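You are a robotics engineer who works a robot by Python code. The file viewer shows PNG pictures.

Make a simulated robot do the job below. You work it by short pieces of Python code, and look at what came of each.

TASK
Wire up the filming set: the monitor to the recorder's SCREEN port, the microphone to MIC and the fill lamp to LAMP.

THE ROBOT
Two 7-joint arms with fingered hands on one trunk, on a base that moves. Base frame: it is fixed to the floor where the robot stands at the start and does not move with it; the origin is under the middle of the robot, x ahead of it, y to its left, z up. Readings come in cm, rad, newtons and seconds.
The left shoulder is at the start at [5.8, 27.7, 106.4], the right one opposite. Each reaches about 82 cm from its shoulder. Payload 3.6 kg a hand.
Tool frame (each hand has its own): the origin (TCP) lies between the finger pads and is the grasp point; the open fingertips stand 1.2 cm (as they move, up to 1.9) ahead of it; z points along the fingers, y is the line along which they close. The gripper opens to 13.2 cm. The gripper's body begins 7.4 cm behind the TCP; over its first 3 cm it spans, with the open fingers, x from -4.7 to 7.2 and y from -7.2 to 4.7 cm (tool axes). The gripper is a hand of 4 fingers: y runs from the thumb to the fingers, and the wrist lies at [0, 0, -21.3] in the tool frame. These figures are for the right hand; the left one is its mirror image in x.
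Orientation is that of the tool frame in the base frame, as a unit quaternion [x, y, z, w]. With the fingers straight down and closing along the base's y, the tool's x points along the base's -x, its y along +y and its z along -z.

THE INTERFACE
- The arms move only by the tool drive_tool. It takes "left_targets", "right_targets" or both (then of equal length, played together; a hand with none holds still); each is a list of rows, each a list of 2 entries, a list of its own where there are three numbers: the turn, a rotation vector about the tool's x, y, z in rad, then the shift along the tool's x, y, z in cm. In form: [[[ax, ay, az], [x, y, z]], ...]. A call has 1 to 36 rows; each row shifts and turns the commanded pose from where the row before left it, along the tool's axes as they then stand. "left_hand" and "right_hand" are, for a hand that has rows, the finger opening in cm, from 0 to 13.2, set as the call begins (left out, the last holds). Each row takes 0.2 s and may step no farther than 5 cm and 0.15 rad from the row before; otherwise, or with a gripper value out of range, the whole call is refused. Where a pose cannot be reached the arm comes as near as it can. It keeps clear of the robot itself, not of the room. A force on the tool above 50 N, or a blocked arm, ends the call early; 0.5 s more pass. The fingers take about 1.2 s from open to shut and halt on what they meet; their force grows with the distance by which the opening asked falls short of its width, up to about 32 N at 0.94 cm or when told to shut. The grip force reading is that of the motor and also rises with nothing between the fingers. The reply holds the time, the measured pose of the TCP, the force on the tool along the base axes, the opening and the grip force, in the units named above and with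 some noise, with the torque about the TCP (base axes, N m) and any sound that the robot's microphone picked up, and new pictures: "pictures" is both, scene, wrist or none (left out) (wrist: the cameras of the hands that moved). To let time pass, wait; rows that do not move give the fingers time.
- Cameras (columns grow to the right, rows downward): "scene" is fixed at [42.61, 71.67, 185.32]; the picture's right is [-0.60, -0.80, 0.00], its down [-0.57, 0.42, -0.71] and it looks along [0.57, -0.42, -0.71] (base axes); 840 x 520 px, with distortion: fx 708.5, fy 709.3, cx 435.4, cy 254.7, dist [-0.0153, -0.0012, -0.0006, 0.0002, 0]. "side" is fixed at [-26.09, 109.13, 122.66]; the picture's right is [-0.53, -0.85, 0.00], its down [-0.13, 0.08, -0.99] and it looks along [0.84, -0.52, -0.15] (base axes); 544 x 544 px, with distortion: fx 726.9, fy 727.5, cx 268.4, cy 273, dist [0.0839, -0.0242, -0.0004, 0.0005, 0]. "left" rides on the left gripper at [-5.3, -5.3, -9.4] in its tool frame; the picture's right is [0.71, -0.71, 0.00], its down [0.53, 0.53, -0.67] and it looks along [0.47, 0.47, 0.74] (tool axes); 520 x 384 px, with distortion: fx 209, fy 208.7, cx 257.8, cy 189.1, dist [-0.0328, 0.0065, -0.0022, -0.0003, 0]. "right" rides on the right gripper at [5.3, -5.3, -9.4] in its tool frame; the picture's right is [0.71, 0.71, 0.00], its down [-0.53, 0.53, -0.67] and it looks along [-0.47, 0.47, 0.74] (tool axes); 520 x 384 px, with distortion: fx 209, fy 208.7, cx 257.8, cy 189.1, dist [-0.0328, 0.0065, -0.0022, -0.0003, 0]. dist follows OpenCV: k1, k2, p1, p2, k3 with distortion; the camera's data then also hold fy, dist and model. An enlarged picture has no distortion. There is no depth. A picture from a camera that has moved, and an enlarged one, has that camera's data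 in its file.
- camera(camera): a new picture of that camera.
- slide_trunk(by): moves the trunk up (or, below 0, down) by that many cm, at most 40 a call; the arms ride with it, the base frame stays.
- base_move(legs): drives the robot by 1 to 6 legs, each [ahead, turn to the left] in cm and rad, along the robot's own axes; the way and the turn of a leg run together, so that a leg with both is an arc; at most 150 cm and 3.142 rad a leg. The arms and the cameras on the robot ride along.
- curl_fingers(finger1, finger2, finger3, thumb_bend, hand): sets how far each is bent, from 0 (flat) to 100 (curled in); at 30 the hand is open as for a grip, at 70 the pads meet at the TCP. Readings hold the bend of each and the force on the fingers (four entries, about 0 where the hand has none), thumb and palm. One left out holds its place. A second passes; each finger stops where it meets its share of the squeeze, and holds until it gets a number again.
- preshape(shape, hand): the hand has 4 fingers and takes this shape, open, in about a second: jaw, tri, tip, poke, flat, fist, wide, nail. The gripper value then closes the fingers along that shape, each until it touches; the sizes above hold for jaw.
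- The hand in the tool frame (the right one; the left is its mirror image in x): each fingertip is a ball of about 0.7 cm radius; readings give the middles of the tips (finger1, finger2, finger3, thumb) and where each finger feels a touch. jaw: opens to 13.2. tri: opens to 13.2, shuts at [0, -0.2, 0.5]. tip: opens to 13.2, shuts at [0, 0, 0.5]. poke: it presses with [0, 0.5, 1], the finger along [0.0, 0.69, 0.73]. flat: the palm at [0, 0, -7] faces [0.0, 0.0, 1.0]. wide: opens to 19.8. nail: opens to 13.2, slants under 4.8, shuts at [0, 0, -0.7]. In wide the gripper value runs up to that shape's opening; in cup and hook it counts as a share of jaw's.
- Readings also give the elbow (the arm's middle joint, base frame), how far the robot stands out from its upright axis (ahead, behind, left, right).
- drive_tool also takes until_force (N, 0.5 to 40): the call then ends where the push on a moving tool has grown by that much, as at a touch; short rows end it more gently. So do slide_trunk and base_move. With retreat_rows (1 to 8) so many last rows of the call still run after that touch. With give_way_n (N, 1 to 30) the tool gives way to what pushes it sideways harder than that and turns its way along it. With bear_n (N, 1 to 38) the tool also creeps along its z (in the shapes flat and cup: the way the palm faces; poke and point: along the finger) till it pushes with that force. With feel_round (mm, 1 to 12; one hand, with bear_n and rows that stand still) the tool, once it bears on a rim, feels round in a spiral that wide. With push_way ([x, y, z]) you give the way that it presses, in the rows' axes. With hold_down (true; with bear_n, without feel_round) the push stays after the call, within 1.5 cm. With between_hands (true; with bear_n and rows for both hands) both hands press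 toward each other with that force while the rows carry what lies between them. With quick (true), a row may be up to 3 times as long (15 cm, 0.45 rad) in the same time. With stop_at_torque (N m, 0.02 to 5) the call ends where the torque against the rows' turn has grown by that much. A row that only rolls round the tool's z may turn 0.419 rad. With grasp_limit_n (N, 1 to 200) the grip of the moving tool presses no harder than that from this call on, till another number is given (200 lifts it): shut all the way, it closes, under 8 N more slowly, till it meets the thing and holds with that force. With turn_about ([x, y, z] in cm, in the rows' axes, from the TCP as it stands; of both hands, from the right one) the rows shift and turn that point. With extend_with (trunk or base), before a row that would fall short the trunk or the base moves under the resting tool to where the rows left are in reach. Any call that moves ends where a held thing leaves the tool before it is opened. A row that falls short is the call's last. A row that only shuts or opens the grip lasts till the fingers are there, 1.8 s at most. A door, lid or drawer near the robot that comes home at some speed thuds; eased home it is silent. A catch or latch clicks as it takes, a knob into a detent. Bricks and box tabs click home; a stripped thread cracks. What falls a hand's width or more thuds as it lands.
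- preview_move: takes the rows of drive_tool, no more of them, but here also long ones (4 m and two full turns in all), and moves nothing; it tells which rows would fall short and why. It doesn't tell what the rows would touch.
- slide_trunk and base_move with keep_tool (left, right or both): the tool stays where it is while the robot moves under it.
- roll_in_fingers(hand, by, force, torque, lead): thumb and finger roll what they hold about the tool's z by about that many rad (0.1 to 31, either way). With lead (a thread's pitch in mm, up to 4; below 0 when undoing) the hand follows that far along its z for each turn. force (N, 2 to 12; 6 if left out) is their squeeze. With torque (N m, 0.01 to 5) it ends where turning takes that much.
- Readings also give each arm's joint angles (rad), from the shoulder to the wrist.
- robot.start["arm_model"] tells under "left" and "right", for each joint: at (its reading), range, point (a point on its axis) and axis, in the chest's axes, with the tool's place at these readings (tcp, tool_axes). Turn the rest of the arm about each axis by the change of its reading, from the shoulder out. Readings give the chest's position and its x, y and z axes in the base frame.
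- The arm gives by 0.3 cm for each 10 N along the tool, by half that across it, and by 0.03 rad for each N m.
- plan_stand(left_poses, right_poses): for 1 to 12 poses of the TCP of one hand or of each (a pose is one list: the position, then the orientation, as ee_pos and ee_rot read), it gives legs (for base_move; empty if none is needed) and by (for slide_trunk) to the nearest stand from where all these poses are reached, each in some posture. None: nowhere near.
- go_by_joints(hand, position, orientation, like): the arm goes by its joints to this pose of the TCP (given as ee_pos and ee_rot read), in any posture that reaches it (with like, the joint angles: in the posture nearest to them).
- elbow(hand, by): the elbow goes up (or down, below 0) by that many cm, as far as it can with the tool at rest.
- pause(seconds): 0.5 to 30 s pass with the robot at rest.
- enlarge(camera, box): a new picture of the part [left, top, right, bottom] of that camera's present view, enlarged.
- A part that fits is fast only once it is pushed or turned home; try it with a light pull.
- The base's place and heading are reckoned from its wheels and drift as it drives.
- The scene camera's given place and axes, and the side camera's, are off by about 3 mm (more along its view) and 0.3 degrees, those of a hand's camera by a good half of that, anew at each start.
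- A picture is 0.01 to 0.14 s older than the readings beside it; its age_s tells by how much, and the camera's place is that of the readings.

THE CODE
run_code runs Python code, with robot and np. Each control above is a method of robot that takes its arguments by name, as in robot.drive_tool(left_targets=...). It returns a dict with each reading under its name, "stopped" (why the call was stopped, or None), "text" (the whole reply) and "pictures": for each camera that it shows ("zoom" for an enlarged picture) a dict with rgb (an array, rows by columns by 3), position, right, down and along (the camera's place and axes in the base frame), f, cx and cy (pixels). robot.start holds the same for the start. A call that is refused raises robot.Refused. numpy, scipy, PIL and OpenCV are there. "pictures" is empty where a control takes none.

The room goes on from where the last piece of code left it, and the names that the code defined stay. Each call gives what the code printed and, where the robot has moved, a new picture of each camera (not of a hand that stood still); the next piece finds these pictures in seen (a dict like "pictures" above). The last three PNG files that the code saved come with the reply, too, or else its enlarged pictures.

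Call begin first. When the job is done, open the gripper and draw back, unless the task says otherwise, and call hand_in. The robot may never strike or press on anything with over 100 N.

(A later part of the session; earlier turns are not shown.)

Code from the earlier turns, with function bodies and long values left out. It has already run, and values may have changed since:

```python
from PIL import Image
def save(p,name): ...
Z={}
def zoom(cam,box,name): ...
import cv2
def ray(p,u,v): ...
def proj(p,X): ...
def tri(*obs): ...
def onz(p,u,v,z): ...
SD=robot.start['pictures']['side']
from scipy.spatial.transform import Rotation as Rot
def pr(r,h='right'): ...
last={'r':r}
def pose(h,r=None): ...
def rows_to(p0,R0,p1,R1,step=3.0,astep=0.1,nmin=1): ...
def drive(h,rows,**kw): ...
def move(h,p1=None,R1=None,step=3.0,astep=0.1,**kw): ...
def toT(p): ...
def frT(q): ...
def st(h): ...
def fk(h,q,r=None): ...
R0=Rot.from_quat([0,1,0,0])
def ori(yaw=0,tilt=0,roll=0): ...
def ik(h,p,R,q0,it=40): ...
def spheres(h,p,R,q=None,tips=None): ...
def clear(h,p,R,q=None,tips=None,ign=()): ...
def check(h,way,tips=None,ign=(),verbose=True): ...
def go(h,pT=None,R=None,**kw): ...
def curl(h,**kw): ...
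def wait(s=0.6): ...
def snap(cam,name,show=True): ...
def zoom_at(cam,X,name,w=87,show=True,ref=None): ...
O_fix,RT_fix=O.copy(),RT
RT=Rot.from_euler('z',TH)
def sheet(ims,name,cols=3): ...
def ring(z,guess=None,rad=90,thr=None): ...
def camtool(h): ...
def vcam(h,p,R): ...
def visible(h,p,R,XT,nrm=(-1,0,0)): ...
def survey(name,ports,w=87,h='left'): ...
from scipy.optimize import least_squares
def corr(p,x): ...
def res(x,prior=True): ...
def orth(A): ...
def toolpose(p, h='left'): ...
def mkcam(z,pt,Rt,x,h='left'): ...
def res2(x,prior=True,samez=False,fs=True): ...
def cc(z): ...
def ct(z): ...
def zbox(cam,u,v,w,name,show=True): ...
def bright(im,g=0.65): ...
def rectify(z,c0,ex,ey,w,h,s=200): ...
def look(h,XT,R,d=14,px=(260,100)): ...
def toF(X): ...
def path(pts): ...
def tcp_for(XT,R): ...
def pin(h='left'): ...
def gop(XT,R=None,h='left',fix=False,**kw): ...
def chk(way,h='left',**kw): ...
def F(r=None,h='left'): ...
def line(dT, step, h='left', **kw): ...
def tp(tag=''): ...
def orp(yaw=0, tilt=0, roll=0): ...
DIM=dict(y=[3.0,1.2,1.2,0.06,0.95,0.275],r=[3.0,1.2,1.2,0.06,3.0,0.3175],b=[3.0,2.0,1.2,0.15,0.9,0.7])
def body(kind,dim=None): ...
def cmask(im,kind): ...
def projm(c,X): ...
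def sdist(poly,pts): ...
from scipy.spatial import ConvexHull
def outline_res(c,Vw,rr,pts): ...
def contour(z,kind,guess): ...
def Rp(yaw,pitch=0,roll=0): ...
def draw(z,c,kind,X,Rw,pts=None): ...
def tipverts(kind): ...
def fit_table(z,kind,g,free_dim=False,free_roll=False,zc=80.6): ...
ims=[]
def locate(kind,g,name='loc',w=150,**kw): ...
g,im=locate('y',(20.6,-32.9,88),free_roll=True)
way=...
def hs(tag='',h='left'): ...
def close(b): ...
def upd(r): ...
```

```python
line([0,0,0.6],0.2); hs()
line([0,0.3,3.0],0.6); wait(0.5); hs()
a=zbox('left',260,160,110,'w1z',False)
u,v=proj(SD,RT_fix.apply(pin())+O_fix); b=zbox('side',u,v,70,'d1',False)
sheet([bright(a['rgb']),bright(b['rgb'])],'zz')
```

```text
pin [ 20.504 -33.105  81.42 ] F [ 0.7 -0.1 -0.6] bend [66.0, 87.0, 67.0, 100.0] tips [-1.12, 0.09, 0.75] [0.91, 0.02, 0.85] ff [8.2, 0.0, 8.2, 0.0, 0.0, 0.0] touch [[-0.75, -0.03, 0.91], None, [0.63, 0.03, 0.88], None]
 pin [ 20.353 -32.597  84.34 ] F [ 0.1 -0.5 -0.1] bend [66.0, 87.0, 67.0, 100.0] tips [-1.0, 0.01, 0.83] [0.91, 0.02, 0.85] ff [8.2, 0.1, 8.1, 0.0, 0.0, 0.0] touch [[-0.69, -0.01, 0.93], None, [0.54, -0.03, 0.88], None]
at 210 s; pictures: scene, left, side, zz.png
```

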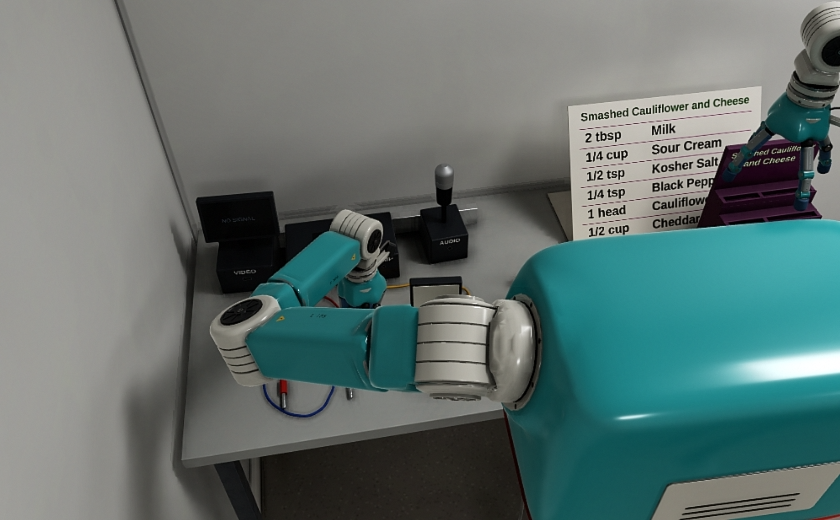

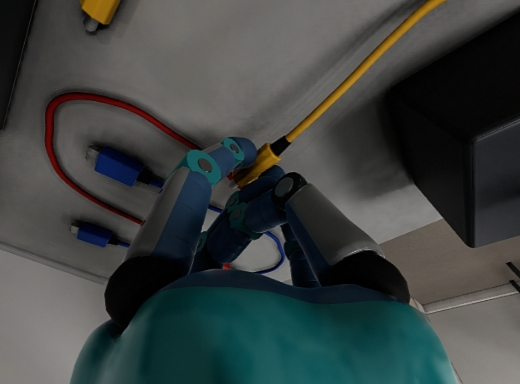

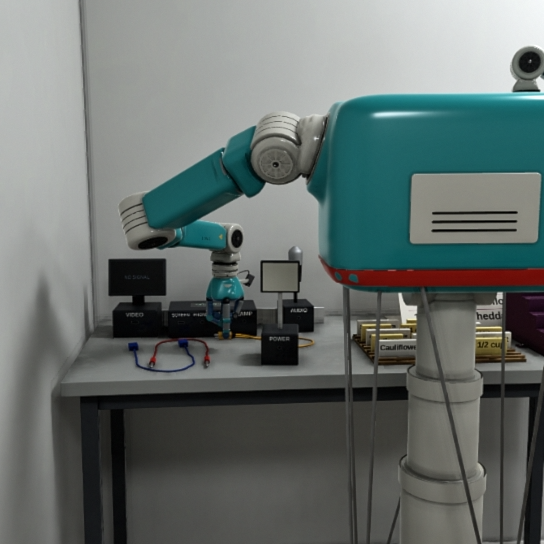

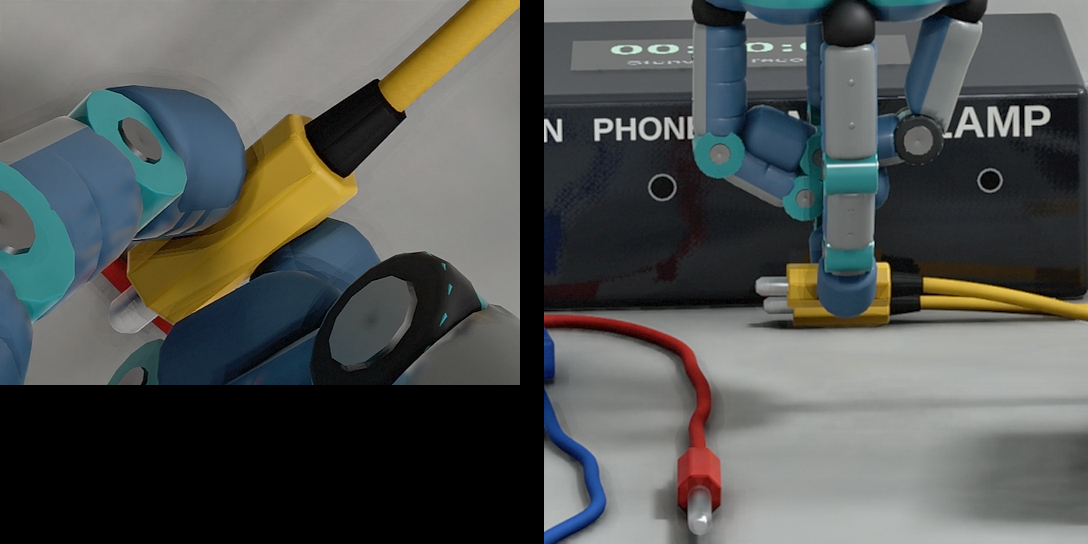

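```python
ims=[]
for b in [72,75,80]:
    close(b); wait(0.5); hs(); ims.append(bright(zbox('left',260,160,110,'w1z',False)['rgb']))
print(last['r']['left_grasp_force'])
sheet(ims,'zz')
```

```text
72 pin [ 20.344 -32.602  84.33 ] F [ 0.1  0.  -0.4] bend [67.0, 87.0, 67.0, 100.0] tips [-1.1, 0.08, 0.62] [1.06, 0.01, 0.68] ff [3.8, 0.0, 3.9, 0.1, 0.1, 0.2] touch [[-0.64, -0.04, 0.77], None, [0.62, 0.03, 0.65], None]
 pin [ 20.344 -32.602  84.33 ] F [-0.2 -0.4  0.2] bend [67.0, 87.0, 68.0, 100.0] tips [-1.18, 0.01, 0.54] [0.95, -0.03, 0.56] ff [3.7, 0.0, 3.7, 0.1, 0.0, 0.0] touch [[-0.76, -0.03, 0.6], None, [0.63, 0.02, 0.61], None]
75 pin [ 20.344 -32.602  84.33 ] F [-0.   0.  -0.3] bend [68.0, 87.0, 68.0, 100.0] tips [-1.14, 0.04, 0.45] [0.95, -0.03, 0.56] ff [8.4, 0.0, 8.3, 0.0, 0.0, 0.1] touch [[-0.62, 0.04, 0.61], None, [0.62, 0.0, 0.7], None]
 pin [ 20.344 -32.602  84.33 ] F [-0.1 -0.1 -0.2] bend [68.0, 87.0, 68.0, 100.0] tips [-1.14, 0.04, 0.45] [0.95, -0.03, 0.56] ff [8.3, 0.0, 8.3, 0.0, 0.0, 0.1] touch [[-0.57, 0.01, 0.57], None, [0.59, 0.05, 0.65], None]
80 pin [ 20.344 -32.602  84.33 ] F [ 0.2  0.2 -0.1] bend [68.0, 87.0, 68.0, 100.0] tips [-1.03, -0.02, 0.55] [0.96, 0.05, 0.51] ff [8.7, 0.0, 8.7, 0.1, 0.0, 0.1] touch [[-0.56, -0.09, 0.56], None, [0.58, -0.01, 0.61], None]
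 pin [ 20.344 -32.602  84.33 ] F [-0.4 -0.3 -0.4] bend [68.0, 87.0, 68.0, 100.0] tips [-1.03, -0.02, 0.55] [0.96, 0.05, 0.51] ff [8.7, 0.0, 8.6, 0.0, 0.0, 0.0] touch [[-0.6, 0.0, 0.53], None, [0.66, -0.02, 0.6], None]
8.7
at 214 s; pictures: scene, side, zz.png
```

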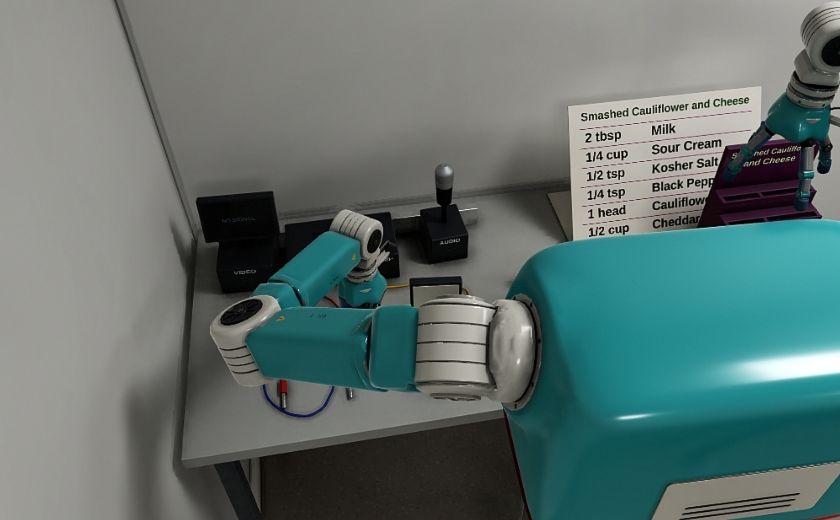

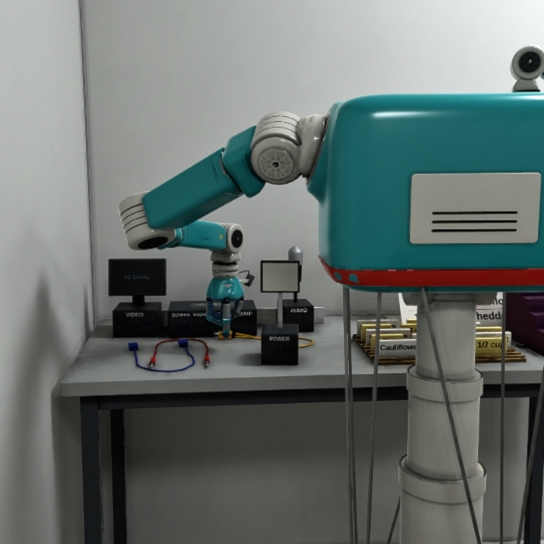

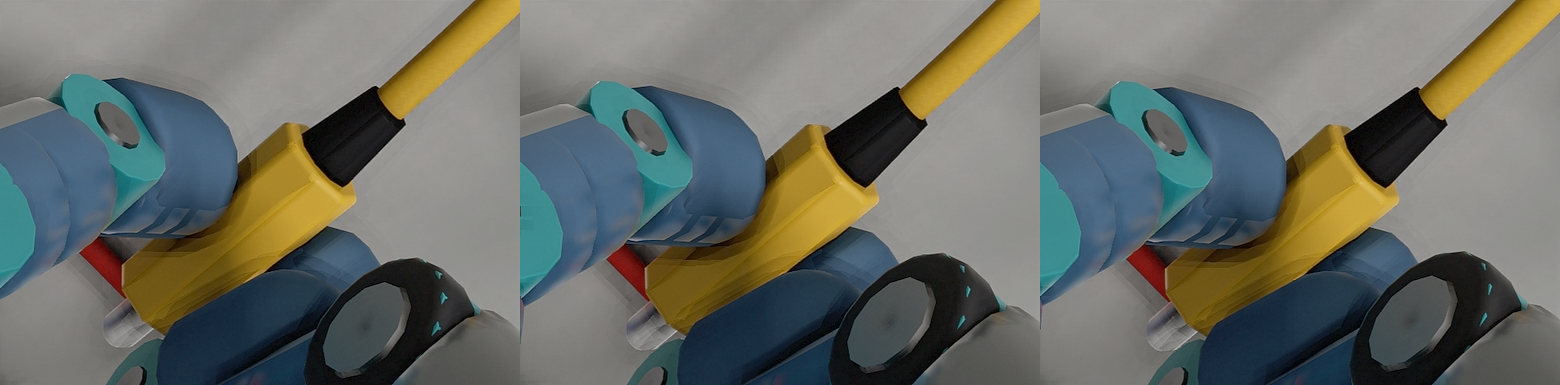

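```python
gop([13,-31,84.5],orp(-20),step=1.0,astep=0.08); hs()
gop([4.5,-34,83.5],orp(45),step=1.0,astep=0.08); wait(0.5); hs(); st('left')
b=zbox('side',245,345,150,'d1')
```

```text
pin [ 13.163 -31.154  84.57 ] F [ 0.9 -0.5  0.4] bend [68.0, 87.0, 68.0, 100.0] tips [-1.03, -0.02, 0.55] [0.96, 0.05, 0.51] ff [8.5, 0.0, 8.7, 0.0, 0.0, 0.1] touch [[-0.63, 0.0, 0.63], None, [0.62, 0.01, 0.58], None]
 pin [  4.561 -34.039  83.61 ] F [-0.1 -0.3  0. ] bend [68.0, 87.0, 68.0, 100.0] tips [-1.03, -0.02, 0.55] [0.96, 0.05, 0.51] ff [8.1, 0.0, 8.6, 0.1, 0.0, 0.1] touch [[-0.63, 0.0, 0.59], None, [0.51, -0.05, 0.59], None]
left T [  4.563 -34.04   84.11 ] elbow [-18.116 -15.813 106.21 ] F [-0.135  0.043 -0.3  ] q [-0.049  0.956 -0.387  2.196 -2.314  1.62   1.546]
at 221 s; pictures: scene, left, side, d1.png
```

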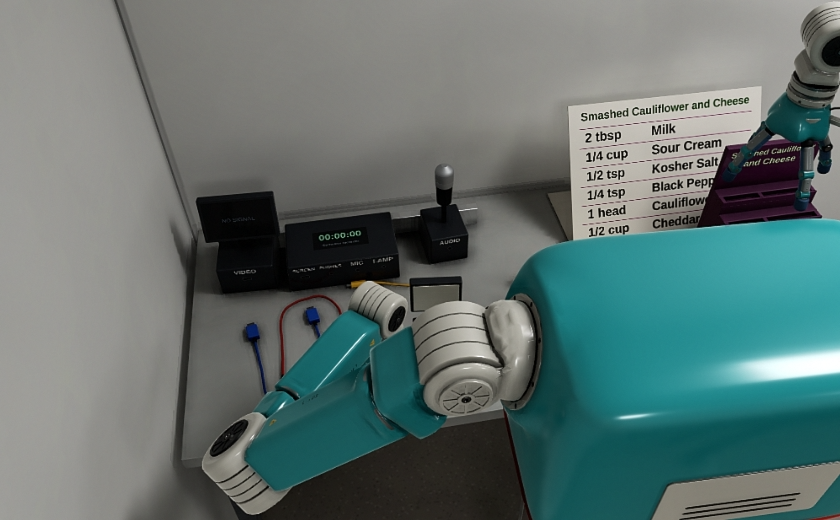

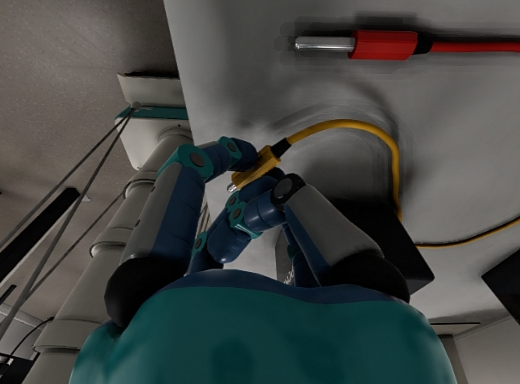

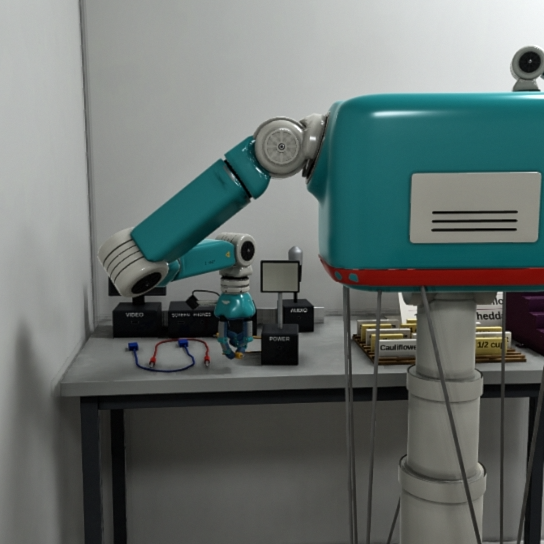

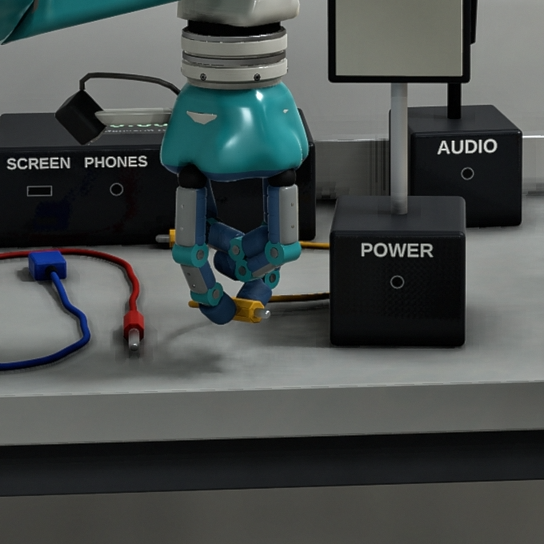

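```python
def setdown(z0=81.4):
    p=pin(); line([0,0,z0-p[2]],0.5); r=line([0,0,-1.2],0.05,until_force=1.5); hs('down')
    line([0,0,0.05],0.05)
    curl('left',finger1=62,finger3=62); hs('open')
setdown()
line([0,0,3],0.5); 
way=[([6,-31,88],orp(30)),([24,-30,93],orp(0,10))]; chk(way)
gop(*way[0]); wait(0.5); p=snap('left','w1')
gop(*way[1]); wait(0.5); st('left')
```

```text
STOPPED: stopped in row 10 (left hand): the force on the tool changed by as much as was asked; the comma
down pin [  4.533 -34.11   80.96 ] F [-0.7  0.9  2. ] bend [69.0, 87.0, 68.0, 100.0] tips [-0.91, -0.06, 0.35] [0.96, 0.05, 0.51] ff [9.3, 0.0, 8.9, 0.0, 0.1, 0.0] touch [[-0.61, 0.03, 0.52], None, [0.56, 0.03, 0.57], None]
open pin [  4.477 -34.094  80.99 ] F [ 0.1  0.1 -0.1] bend [62.0, 87.0, 62.0, 100.0] tips [-2.0, 0.04, 0.5] [2.05, 0.01, 0.48] ff [0.0, 0.0, 0.0, 0.1, 0.0, 0.0] touch None
[  6.  -31.   88.5] clear (3.9, 'kn2', 'lampb') ikerr 0.0 elbow [-16.757 -13.122 110.387] q [-0.018  1.111 -0.303  2.212 -2.128  1.604  1.275]
[ 23.913 -30.     93.492] clear (4.3, 'palm', 'lamph') ikerr 0.0 elbow [ -5.136 -16.23  112.117] q [ 0.474  1.046 -0.449  1.762 -2.093  1.549  0.585]
left T [ 23.999 -29.795  93.53 ] elbow [ -5.294 -16.038 112.59 ] F [0.043 0.135 0.8  ] q [ 0.475  1.059 -0.452  1.77  -2.084  1.539  0.586]
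at 232 s; pictures: scene, left, side, w1.png
```

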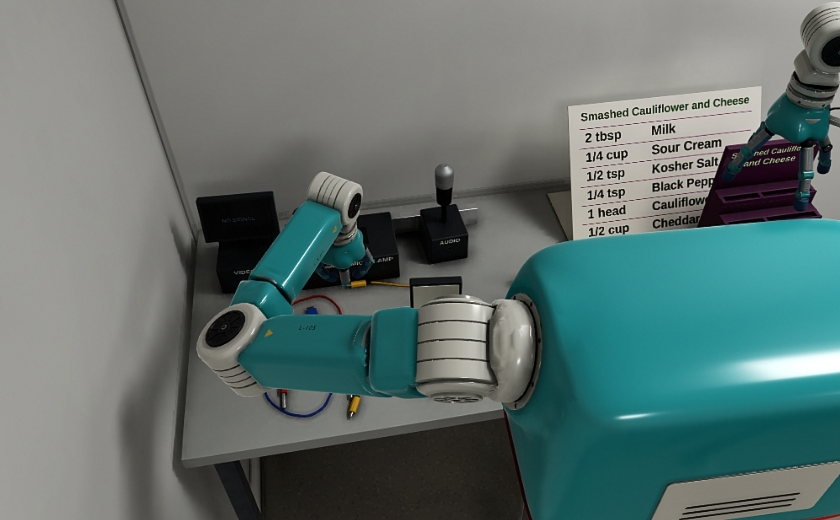

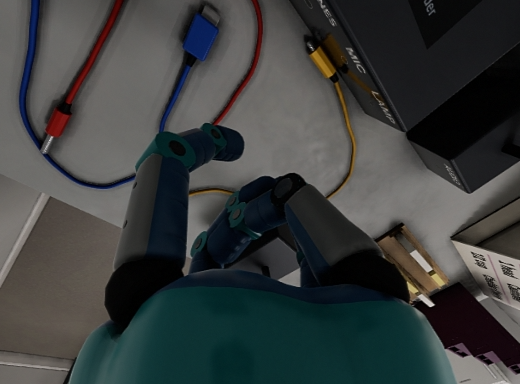

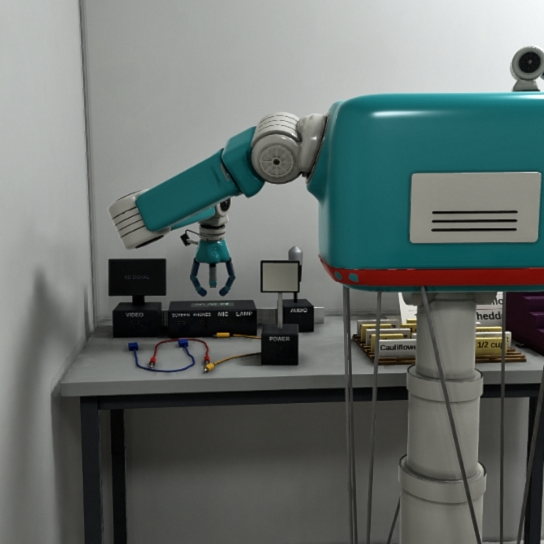

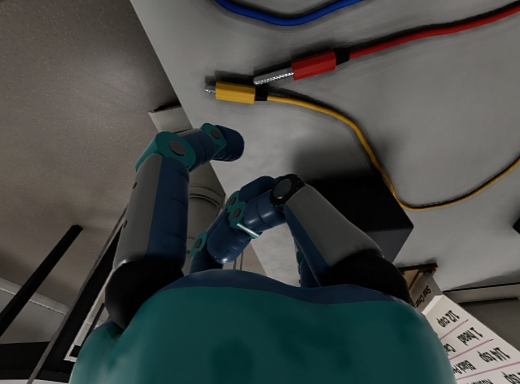

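```python
def topmap(z,name='map',u0=20,v0=-32,hu=44,hv=64,s=16,zc=80.3):
    im=np.ascontiguousarray(bright(rectify(z,[u0,v0,zc],(0,-1,0),(-1,0,0),hv,hu,s),0.75))
    for u in range(0,45,5):
        y=int((u0-u+hu/2)*s); cv2.line(im,(0,y),(12,y),(0,255,0),1); cv2.putText(im,str(u),(14,y+4),0,0.45,(0,255,0),1)
        for v in range(-60,1,5): cv2.circle(im,(int((v0-v+hv/2)*s),y),1,(0,255,0),-1)
    for v in range(-60,1,5):
        x_=int((v0-v+hv/2)*s); cv2.putText(im,str(v),(x_-12,14),0,0.45,(0,255,0),1)
    Image.fromarray(im).save(name+'.png'); return im
R=orp(-45,0,0)*Rot.from_rotvec(np.radians(14)*np.array([1,-1,0])/np.sqrt(2))
c_=vcam('left',np.zeros(3),R); print(RT.inv().apply(c_['along']),RT.inv().apply(c_['down']),RT.inv().apply(R.apply([0,0,1])))
OV=(look('left',[20,-33,80],R,40,(260,90)),R); print(OV[0]); check('left',[OV])
```

```text
[-0.468 -0.    -0.883] [-0.883  0.     0.468] [ 0.242 -0.    -0.97 ]
[ 16.665 -32.571 109.155]
[ 16.665 -32.571 109.155] clear (4.9, 'elbow', 'wall') ikerr 0.0 elbow [ -7.285 -12.078 121.777] q [ 0.548  1.366 -0.274  2.202 -1.735  1.7    0.108]
at 232 s; pictures: none, as the robot has not moved
```

```python
def overview(name='map'):
    go('left',*OV); wait(0.5); p=snap('left',name+'_f',False)
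    z=zbox('left',260,100,300,name+'_z',False)
    return topmap(z,name)
im=overview()
```

```text
at 235 s; pictures: scene, left, side, map.png
```

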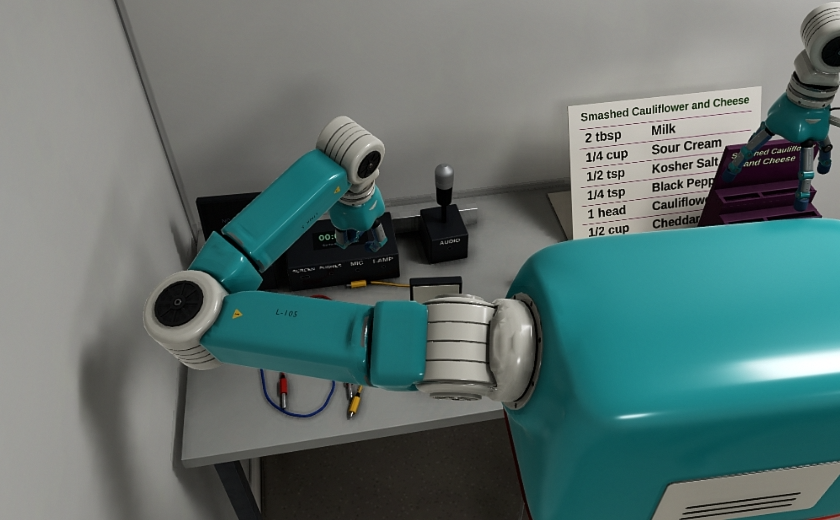

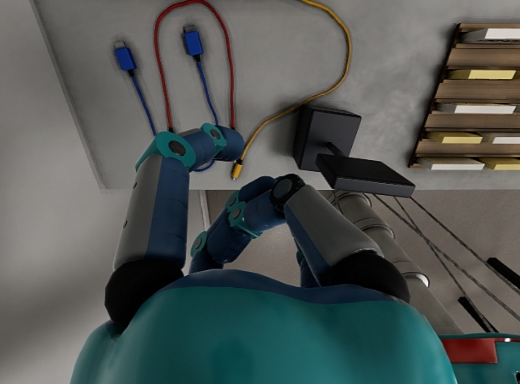

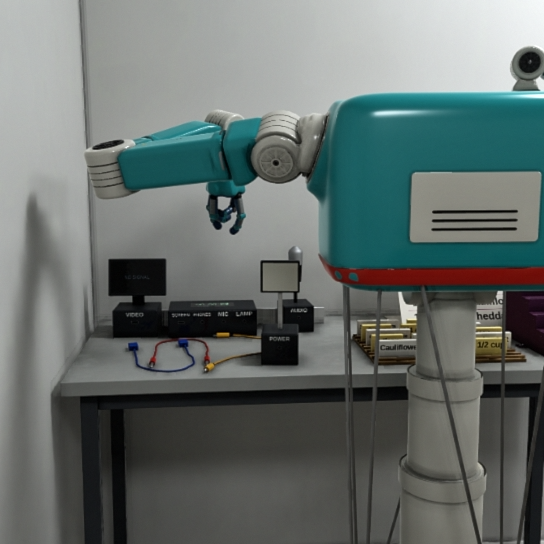

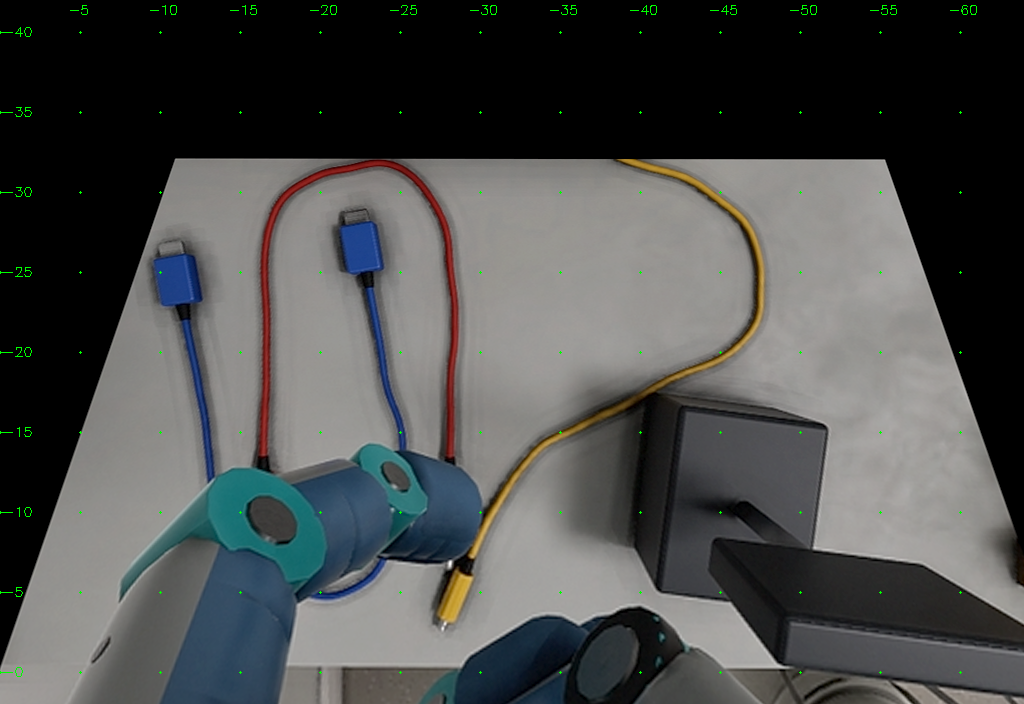

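```python
way=[([12,-19,92],orp(0)),([10.9,-16.7,85],orp(0))]
chk(way); gop(*way[0]); gop(*way[1]); wait(0.5); st('left')
g,im=locate('r',(10.88,-16.64,180)); sheet([im],'zz')
way=[([g[0],g[1],80.8],orp(g[2]-180)),([g[0],g[1],89],orp(g[2]-180)),([13,-20,91],orp(-25)),([19,-26,90],orp(-60)),([26,-35,86],orp(-90)),([26,-35,80.8],orp(-90))]
chk(way,ign=('table',))
```

```text
[ 12.  -19.   92.5] clear (3.3, 'elbow', 'wall') ikerr 0.0 elbow [-15.394 -10.598 117.907] q [ 0.041  1.352 -0.223  1.852 -1.835  1.454  0.396]
[ 10.9 -16.7  85.5] clear (3.6, 'elbow', 'wall') ikerr 0.0 elbow [-16.407 -11.378 114.788] q [-0.008  1.258 -0.295  1.715 -1.935  1.326  0.291]
left T [ 10.968 -16.805  85.39 ] elbow [-16.415 -11.545 114.79 ] F [-0.358  0.039 -0.4  ] q [-0.007  1.257 -0.298  1.716 -1.937  1.325  0.291]
plug [ 10.848 -16.717 179.945] res 0.58
[ 10.848 -16.717  81.3  ] clear (4.7, 'elbow', 'wall') ikerr 0.0 elbow [-16.081 -12.482 112.325] q [ 0.013  1.177 -0.358  1.622 -2.003  1.269  0.252]
[ 10.848 -16.717  89.5  ] clear (3.4, 'elbow', 'wall') ikerr 0.0 elbow [-16.684 -10.616 117.32 ] q [-0.03   1.339 -0.228  1.787 -1.859  1.371  0.317]
[ 13.  -20.   91.5] clear (3.5, 'elbow', 'wall') ikerr 0.0 elbow [-14.119 -11.004 117.443] q [ 0.113  1.335 -0.311  1.83  -1.852  1.437 -0.018]
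[ 19.  -26.   90.5] clear (4.3, 'elbow', 'wall') ikerr 0.0 elbow [ -7.35  -14.27  114.299] q [ 0.418  1.161 -0.528  1.713 -1.936  1.52  -0.534]
[ 26.  -35.   86.5] clear (3.6, 'kn0', 'rec') ikerr 0.0 elbow [  0.562 -21.584 111.152] q [ 0.684  0.874 -0.749  1.43  -2.049  1.501 -0.995]
[ 26.  -35.   81.3] clear (2.6, 'cam', 'rec') ikerr 0.0 elbow [  0.399 -23.139 109.096] q [ 0.654  0.801 -0.789  1.301 -2.1    1.395 -1.047]
at 239 s; pictures: scene, left, side, zz.png
```

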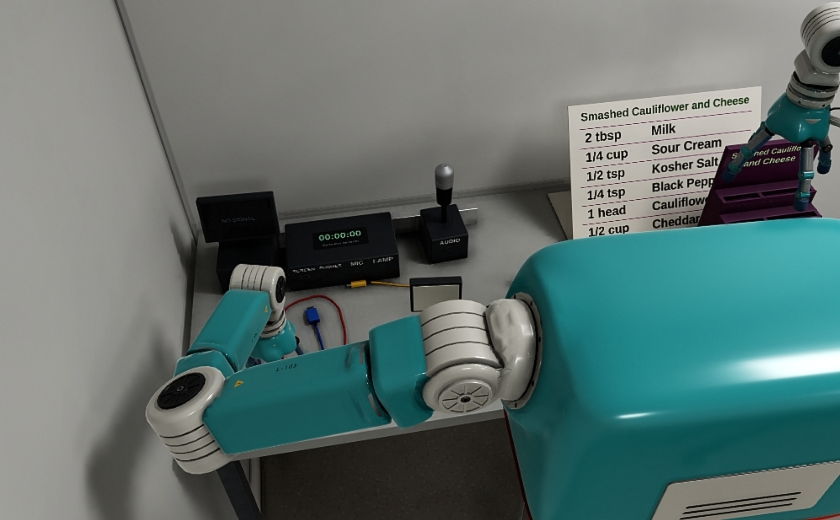

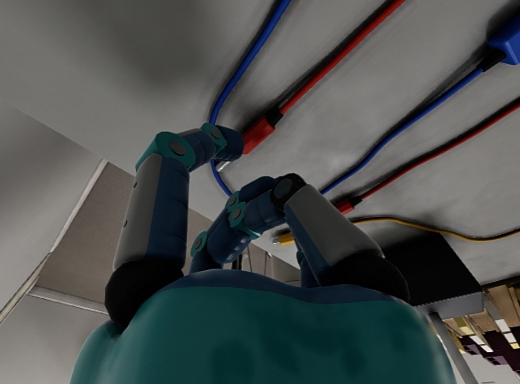

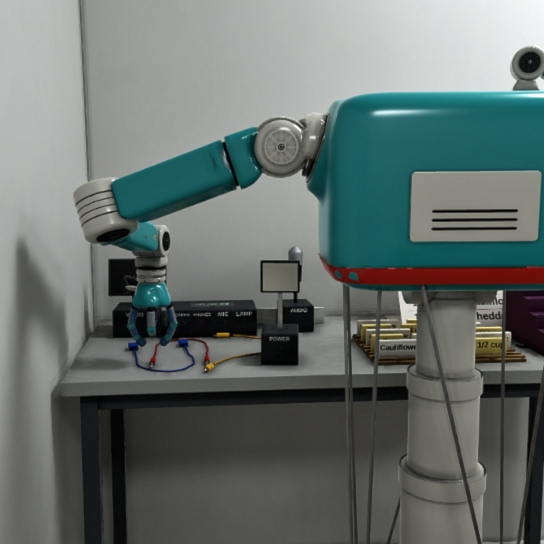

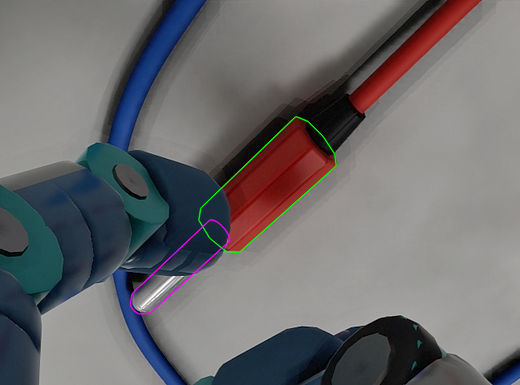

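```python
def grab(X,R,b_touch=66,b_fin=78):
    gop([X[0],X[1],81.5],R,step=1.0); wait(0.5); p=pin(); line([X[0]-p[0],X[1]-p[1],81.25-p[2]],0.3); hs('over')
    line([0,0,-0.9],0.04,until_force=1.5); hs('table')
    line([0,0,0.1],0.1)
    close(b_touch); close(b_fin); wait(0.5); hs()
grab(g,way[0][1])
line([0,0,0.6],0.2); line([0,0,8],0.8); wait(0.5); hs()
a=zbox('left',260,160,110,'w1z',False); sheet([bright(a['rgb'])],'zz')
```

```text
over pin [ 10.752 -16.737  81.21 ] F [-0.1 -0.7 -0.5] bend [62.0, 87.0, 62.0, 100.0] tips [-2.0, 0.04, 0.5] [2.05, 0.01, 0.48] ff [0.1, 0.0, 0.0, 0.0, 0.0, 0.1] touch None
STOPPED: stopped in row 14 (left hand): the force on the tool changed by as much as was asked; the comma
table pin [ 10.843 -16.736  80.82 ] F [-1.  -0.3  3. ] bend [62.0, 87.0, 62.0, 100.0] tips [-2.0, 0.04, 0.5] [2.05, 0.01, 0.48] ff [0.1, 0.0, 2.4, 0.1, 0.0, 0.0] touch [None, None, [1.83, -0.07, 1.23], None]
66 pin [ 10.911 -16.824  80.85 ] F [-0.2  0.1 -0. ] bend [66.0, 87.0, 66.0, 100.0] tips [-1.3, 0.0, 0.49] [1.27, 0.01, 0.45] ff [0.0, 0.0, 0.0, 0.2, 0.0, 0.0] touch None
78 pin [ 10.91  -16.824  80.84 ] F [-0. -0. -0.] bend [69.0, 87.0, 69.0, 100.0] tips [-1.04, -0.08, 0.38] [1.0, -0.01, 0.38] ff [9.4, 0.0, 9.7, 0.1, 0.0, 0.0] touch [[-0.62, 0.01, 0.51], None, [0.55, -0.03, 0.5], None]
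 pin [ 10.91  -16.824  80.84 ] F [-0.5 -0.2  0.2] bend [69.0, 87.0, 69.0, 100.0] tips [-1.04, -0.08, 0.38] [1.0, -0.01, 0.38] ff [9.4, 0.0, 9.6, 0.1, 0.0, 0.0] touch [[-0.64, 0.01, 0.59], None, [0.58, 0.02, 0.5], None]
 pin [ 10.731 -16.804  89.44 ] F [ 0.1  0.2 -0.2] bend [69.0, 87.0, 69.0, 100.0] tips [-1.04, -0.08, 0.38] [1.0, -0.01, 0.38] ff [9.2, 0.0, 9.5, 0.0, 0.1, 0.0] touch [[-0.57, -0.03, 0.45], None, [0.51, 0.06, 0.5], None]
at 251 s; pictures: scene, left, side, zz.png
```

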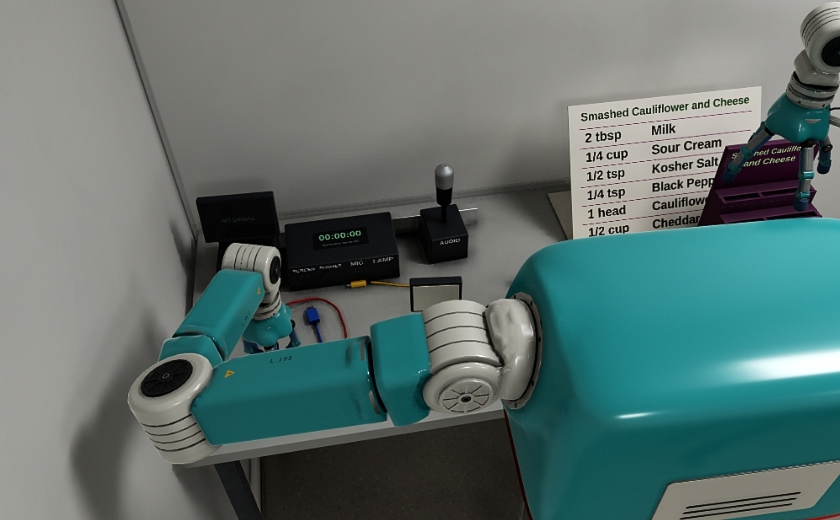

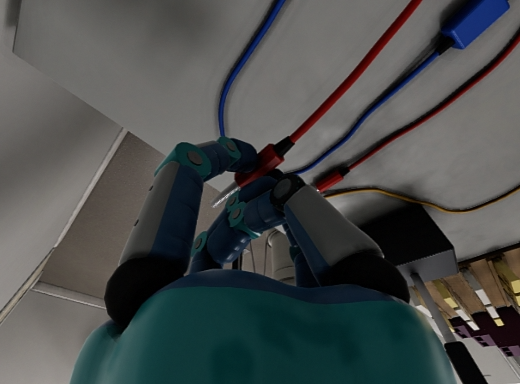

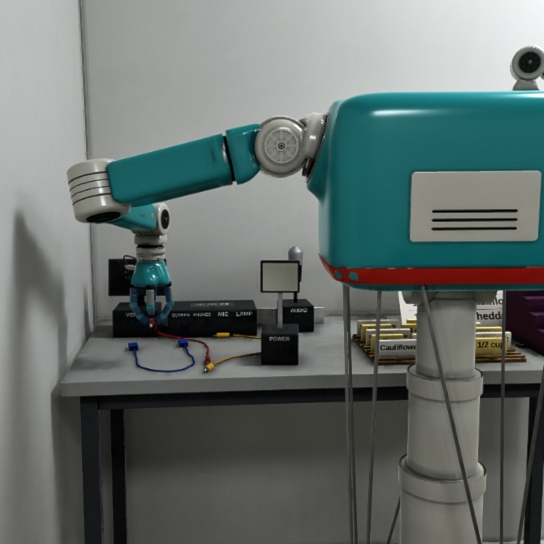

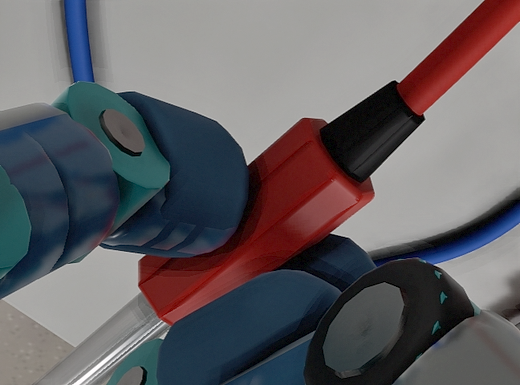

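```python
ims=[]
for X,R in [([12,-18,94],orp(-15)),([15,-22,94],orp(-40)),([20,-27,92],orp(-65))]:
    gop(X,R,step=1.0,astep=0.08); wait(0.5); hs(); ims.append(bright(zbox('side',215,330,190,'d1',False)['rgb']))
sheet(ims,'zz')
```

```text
pin [ 12.055 -18.032  94.05 ] F [-0.  -0.   0.4] bend [69.0, 87.0, 69.0, 100.0] tips [-1.04, -0.08, 0.38] [1.0, -0.01, 0.38] ff [9.2, 0.0, 9.4, 0.0, 0.0, 0.0] touch [[-0.59, 0.05, 0.52], None, [0.6, -0.06, 0.54], None]
 pin [ 15.091 -21.932  93.98 ] F [-0.4 -0.1 -0.1] bend [69.0, 87.0, 69.0, 100.0] tips [-1.04, -0.08, 0.38] [1.0, -0.01, 0.38] ff [9.4, 0.0, 9.3, 0.1, 0.0, 0.1] touch [[-0.6, 0.03, 0.56], None, [0.64, -0.02, 0.46], None]
 pin [ 19.851 -26.938  91.91 ] F [-0.1 -0.2 -0.1] bend [69.0, 87.0, 69.0, 100.0] tips [-1.04, -0.08, 0.38] [1.0, -0.01, 0.38] ff [9.2, 0.0, 9.2, 0.0, 0.0, 0.0] touch [[-0.58, 0.0, 0.55], None, [0.64, -0.01, 0.55], None]
at 258 s; pictures: scene, left, side, zz.png
```

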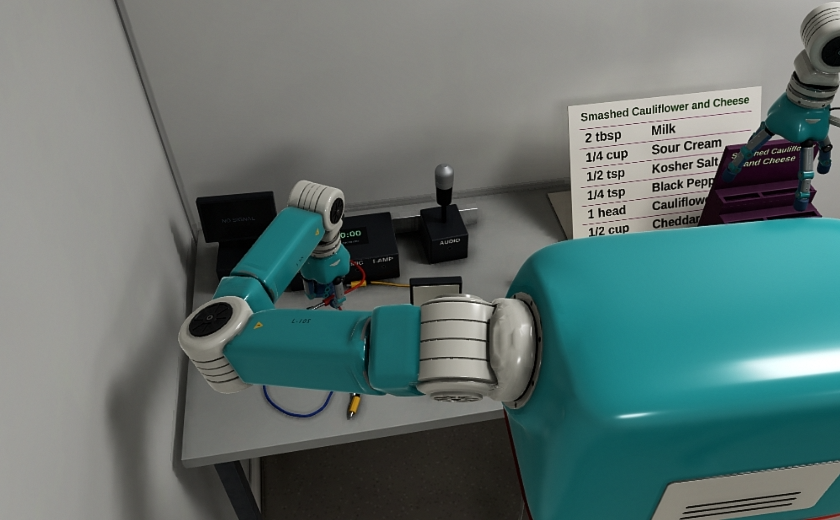

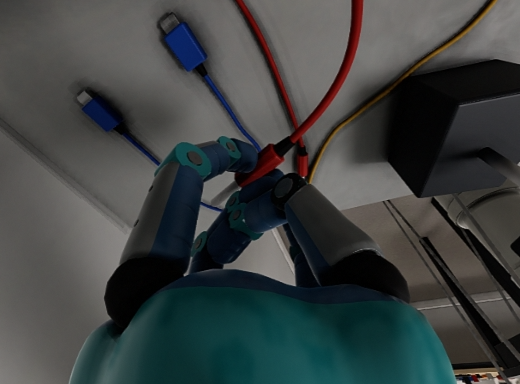

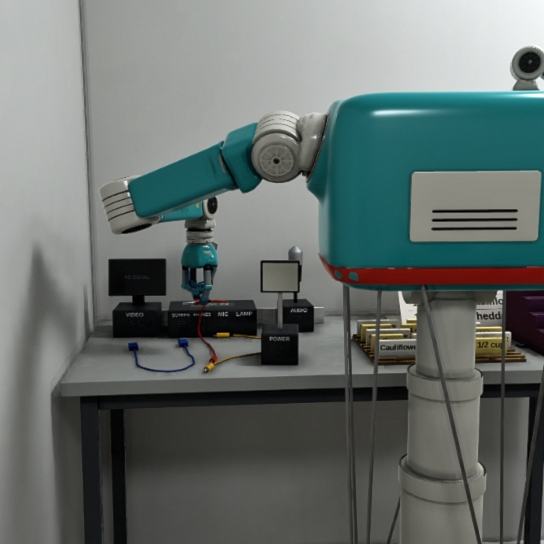

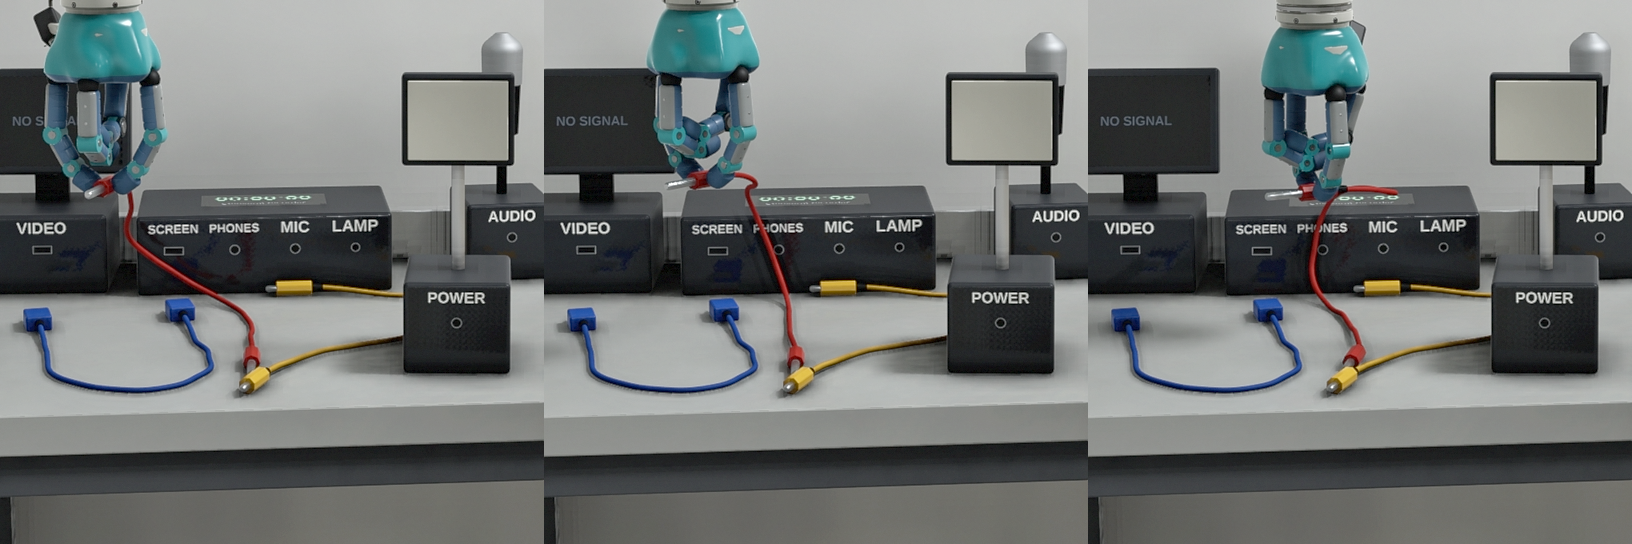

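```python
way=[([24,-33,103],orp(-85)),([28,-40,111],orp(-120)),([31,-45,114],orp(-145))]
chk(way)
ims=[]
for X,R in way:
    gop(X,R,step=1.2,astep=0.08); wait(0.5); ims.append(bright(zbox('side',235,290,220,'d1',False)['rgb']))
hs(); st('left')
sheet(ims,'zz')
```

```text
[ 24.  -33.  103.5] clear (7.6, 'elbow', 'wall') ikerr 0.0 elbow [  0.316 -17.507 118.675] q [ 0.809  1.104 -0.577  1.703 -1.798  1.808 -0.803]
[ 28.  -40.  111.5] clear (9.6, 'kn2', 'lamph') ikerr 0.0 elbow [  6.636 -23.297 122.631] q [ 1.127  0.947 -0.666  1.531 -1.753  1.95  -1.325]
[ 31.  -45.  114.5] clear (14.4, 'tip0', 'mic') ikerr 0.0 elbow [  9.785 -28.373 125.199] q [ 1.3    0.808 -0.742  1.336 -1.766  1.967 -1.759]
 pin [ 31.039 -45.118 113.98 ] F [-0.4 -0.1 -0.3] bend [69.0, 88.0, 69.0, 100.0] tips [-1.04, -0.08, 0.38] [1.0, -0.01, 0.38] ff [8.9, 0.0, 9.0, 0.1, 0.0, 0.0] touch [[-0.62, -0.02, 0.45], None, [0.59, -0.04, 0.41], None]
left T [ 31.04  -45.116 114.48 ] elbow [  8.978 -26.906 129.64 ] F [-0.139  0.266  0.3  ] q [ 1.45   0.915 -1.04   1.342 -1.545  1.791 -1.74 ]
at 267 s; pictures: scene, left, side, zz.png
```

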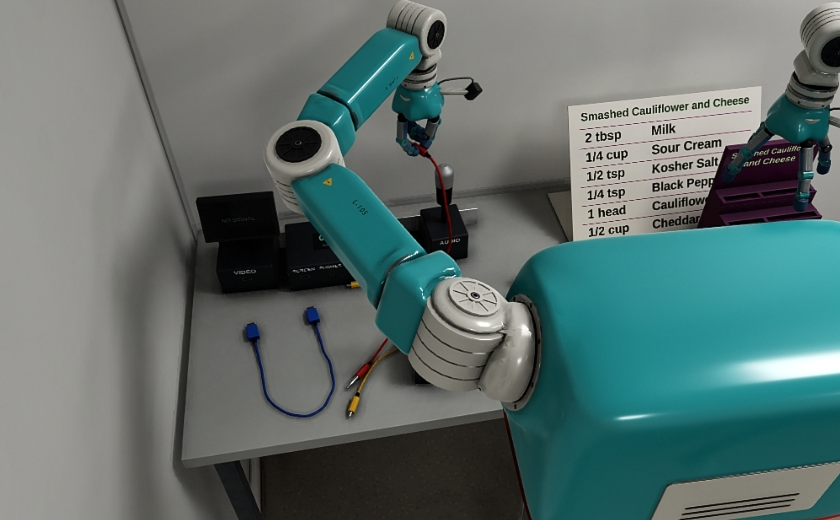

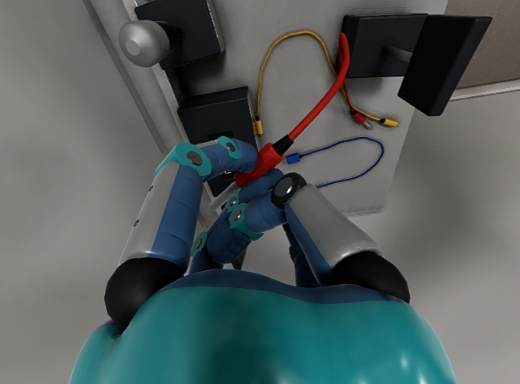

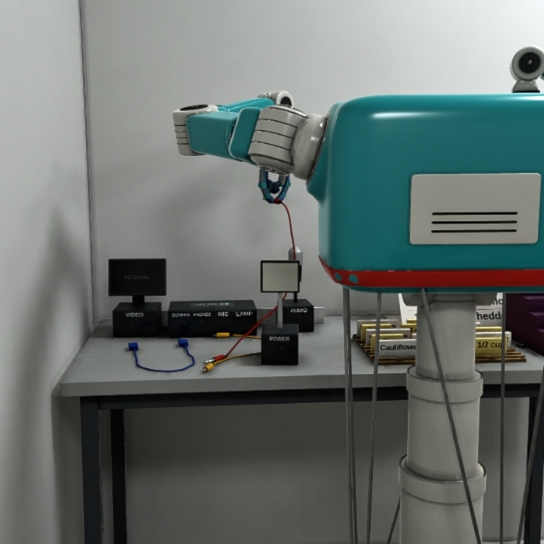

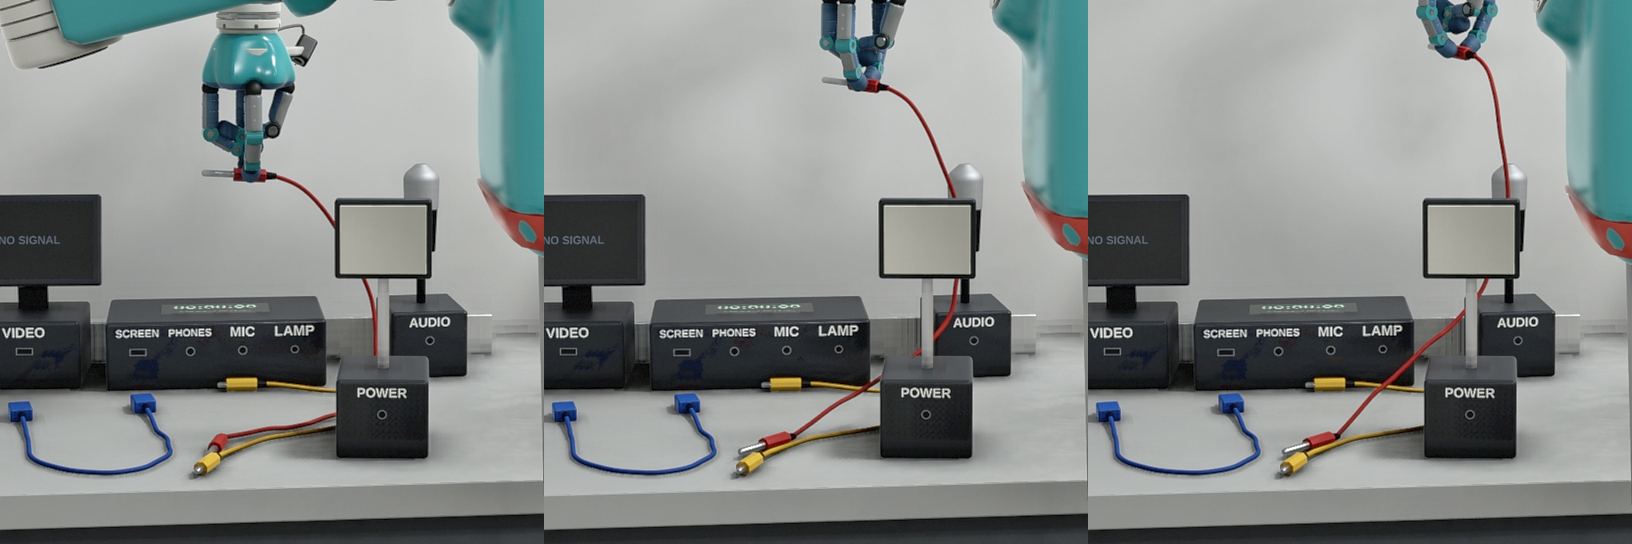

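```python
way=[([35,-40,116],orp(-125)),([36,-39,120],orp(-110))]
chk(way)
ims=[]
for X,R in way:
    gop(X,R,step=0.8,astep=0.08); wait(0.5); ims.append(bright(zbox('side',235,300,180,'d1',False)['rgb']))
hs(); st('left')
sheet(ims,'zz')
```

```text
[ 35.  -40.  116.5] clear (12.7, 'wrist', 'back') ikerr 0.0 elbow [  9.548 -28.095 130.778] q [ 1.508  0.895 -1.062  1.06  -1.581  1.818 -1.64 ]
[ 36.  -39.  120.5] clear (11.7, 'cam', 'back') ikerr 0.0 elbow [  9.925 -29.903 133.069] q [ 1.601  0.858 -1.069  0.894 -1.592  1.88  -1.478]
 pin [ 35.881 -38.888 120.01 ] F [ 0.  -0.4 -0.3] bend [69.0, 87.0, 69.0, 100.0] tips [-1.04, -0.08, 0.38] [1.0, -0.01, 0.38] ff [8.8, 0.1, 8.8, 0.0, 0.0, 0.0] touch [[-0.6, -0.02, 0.48], None, [0.61, -0.06, 0.37], None]
left T [ 35.88  -38.886 120.51 ] elbow [  9.685 -29.716 133.69 ] F [ 0.362 -0.262 -0.3  ] q [ 1.599  0.873 -1.087  0.916 -1.574  1.866 -1.466]
at 272 s; pictures: scene, left, side, zz.png
```

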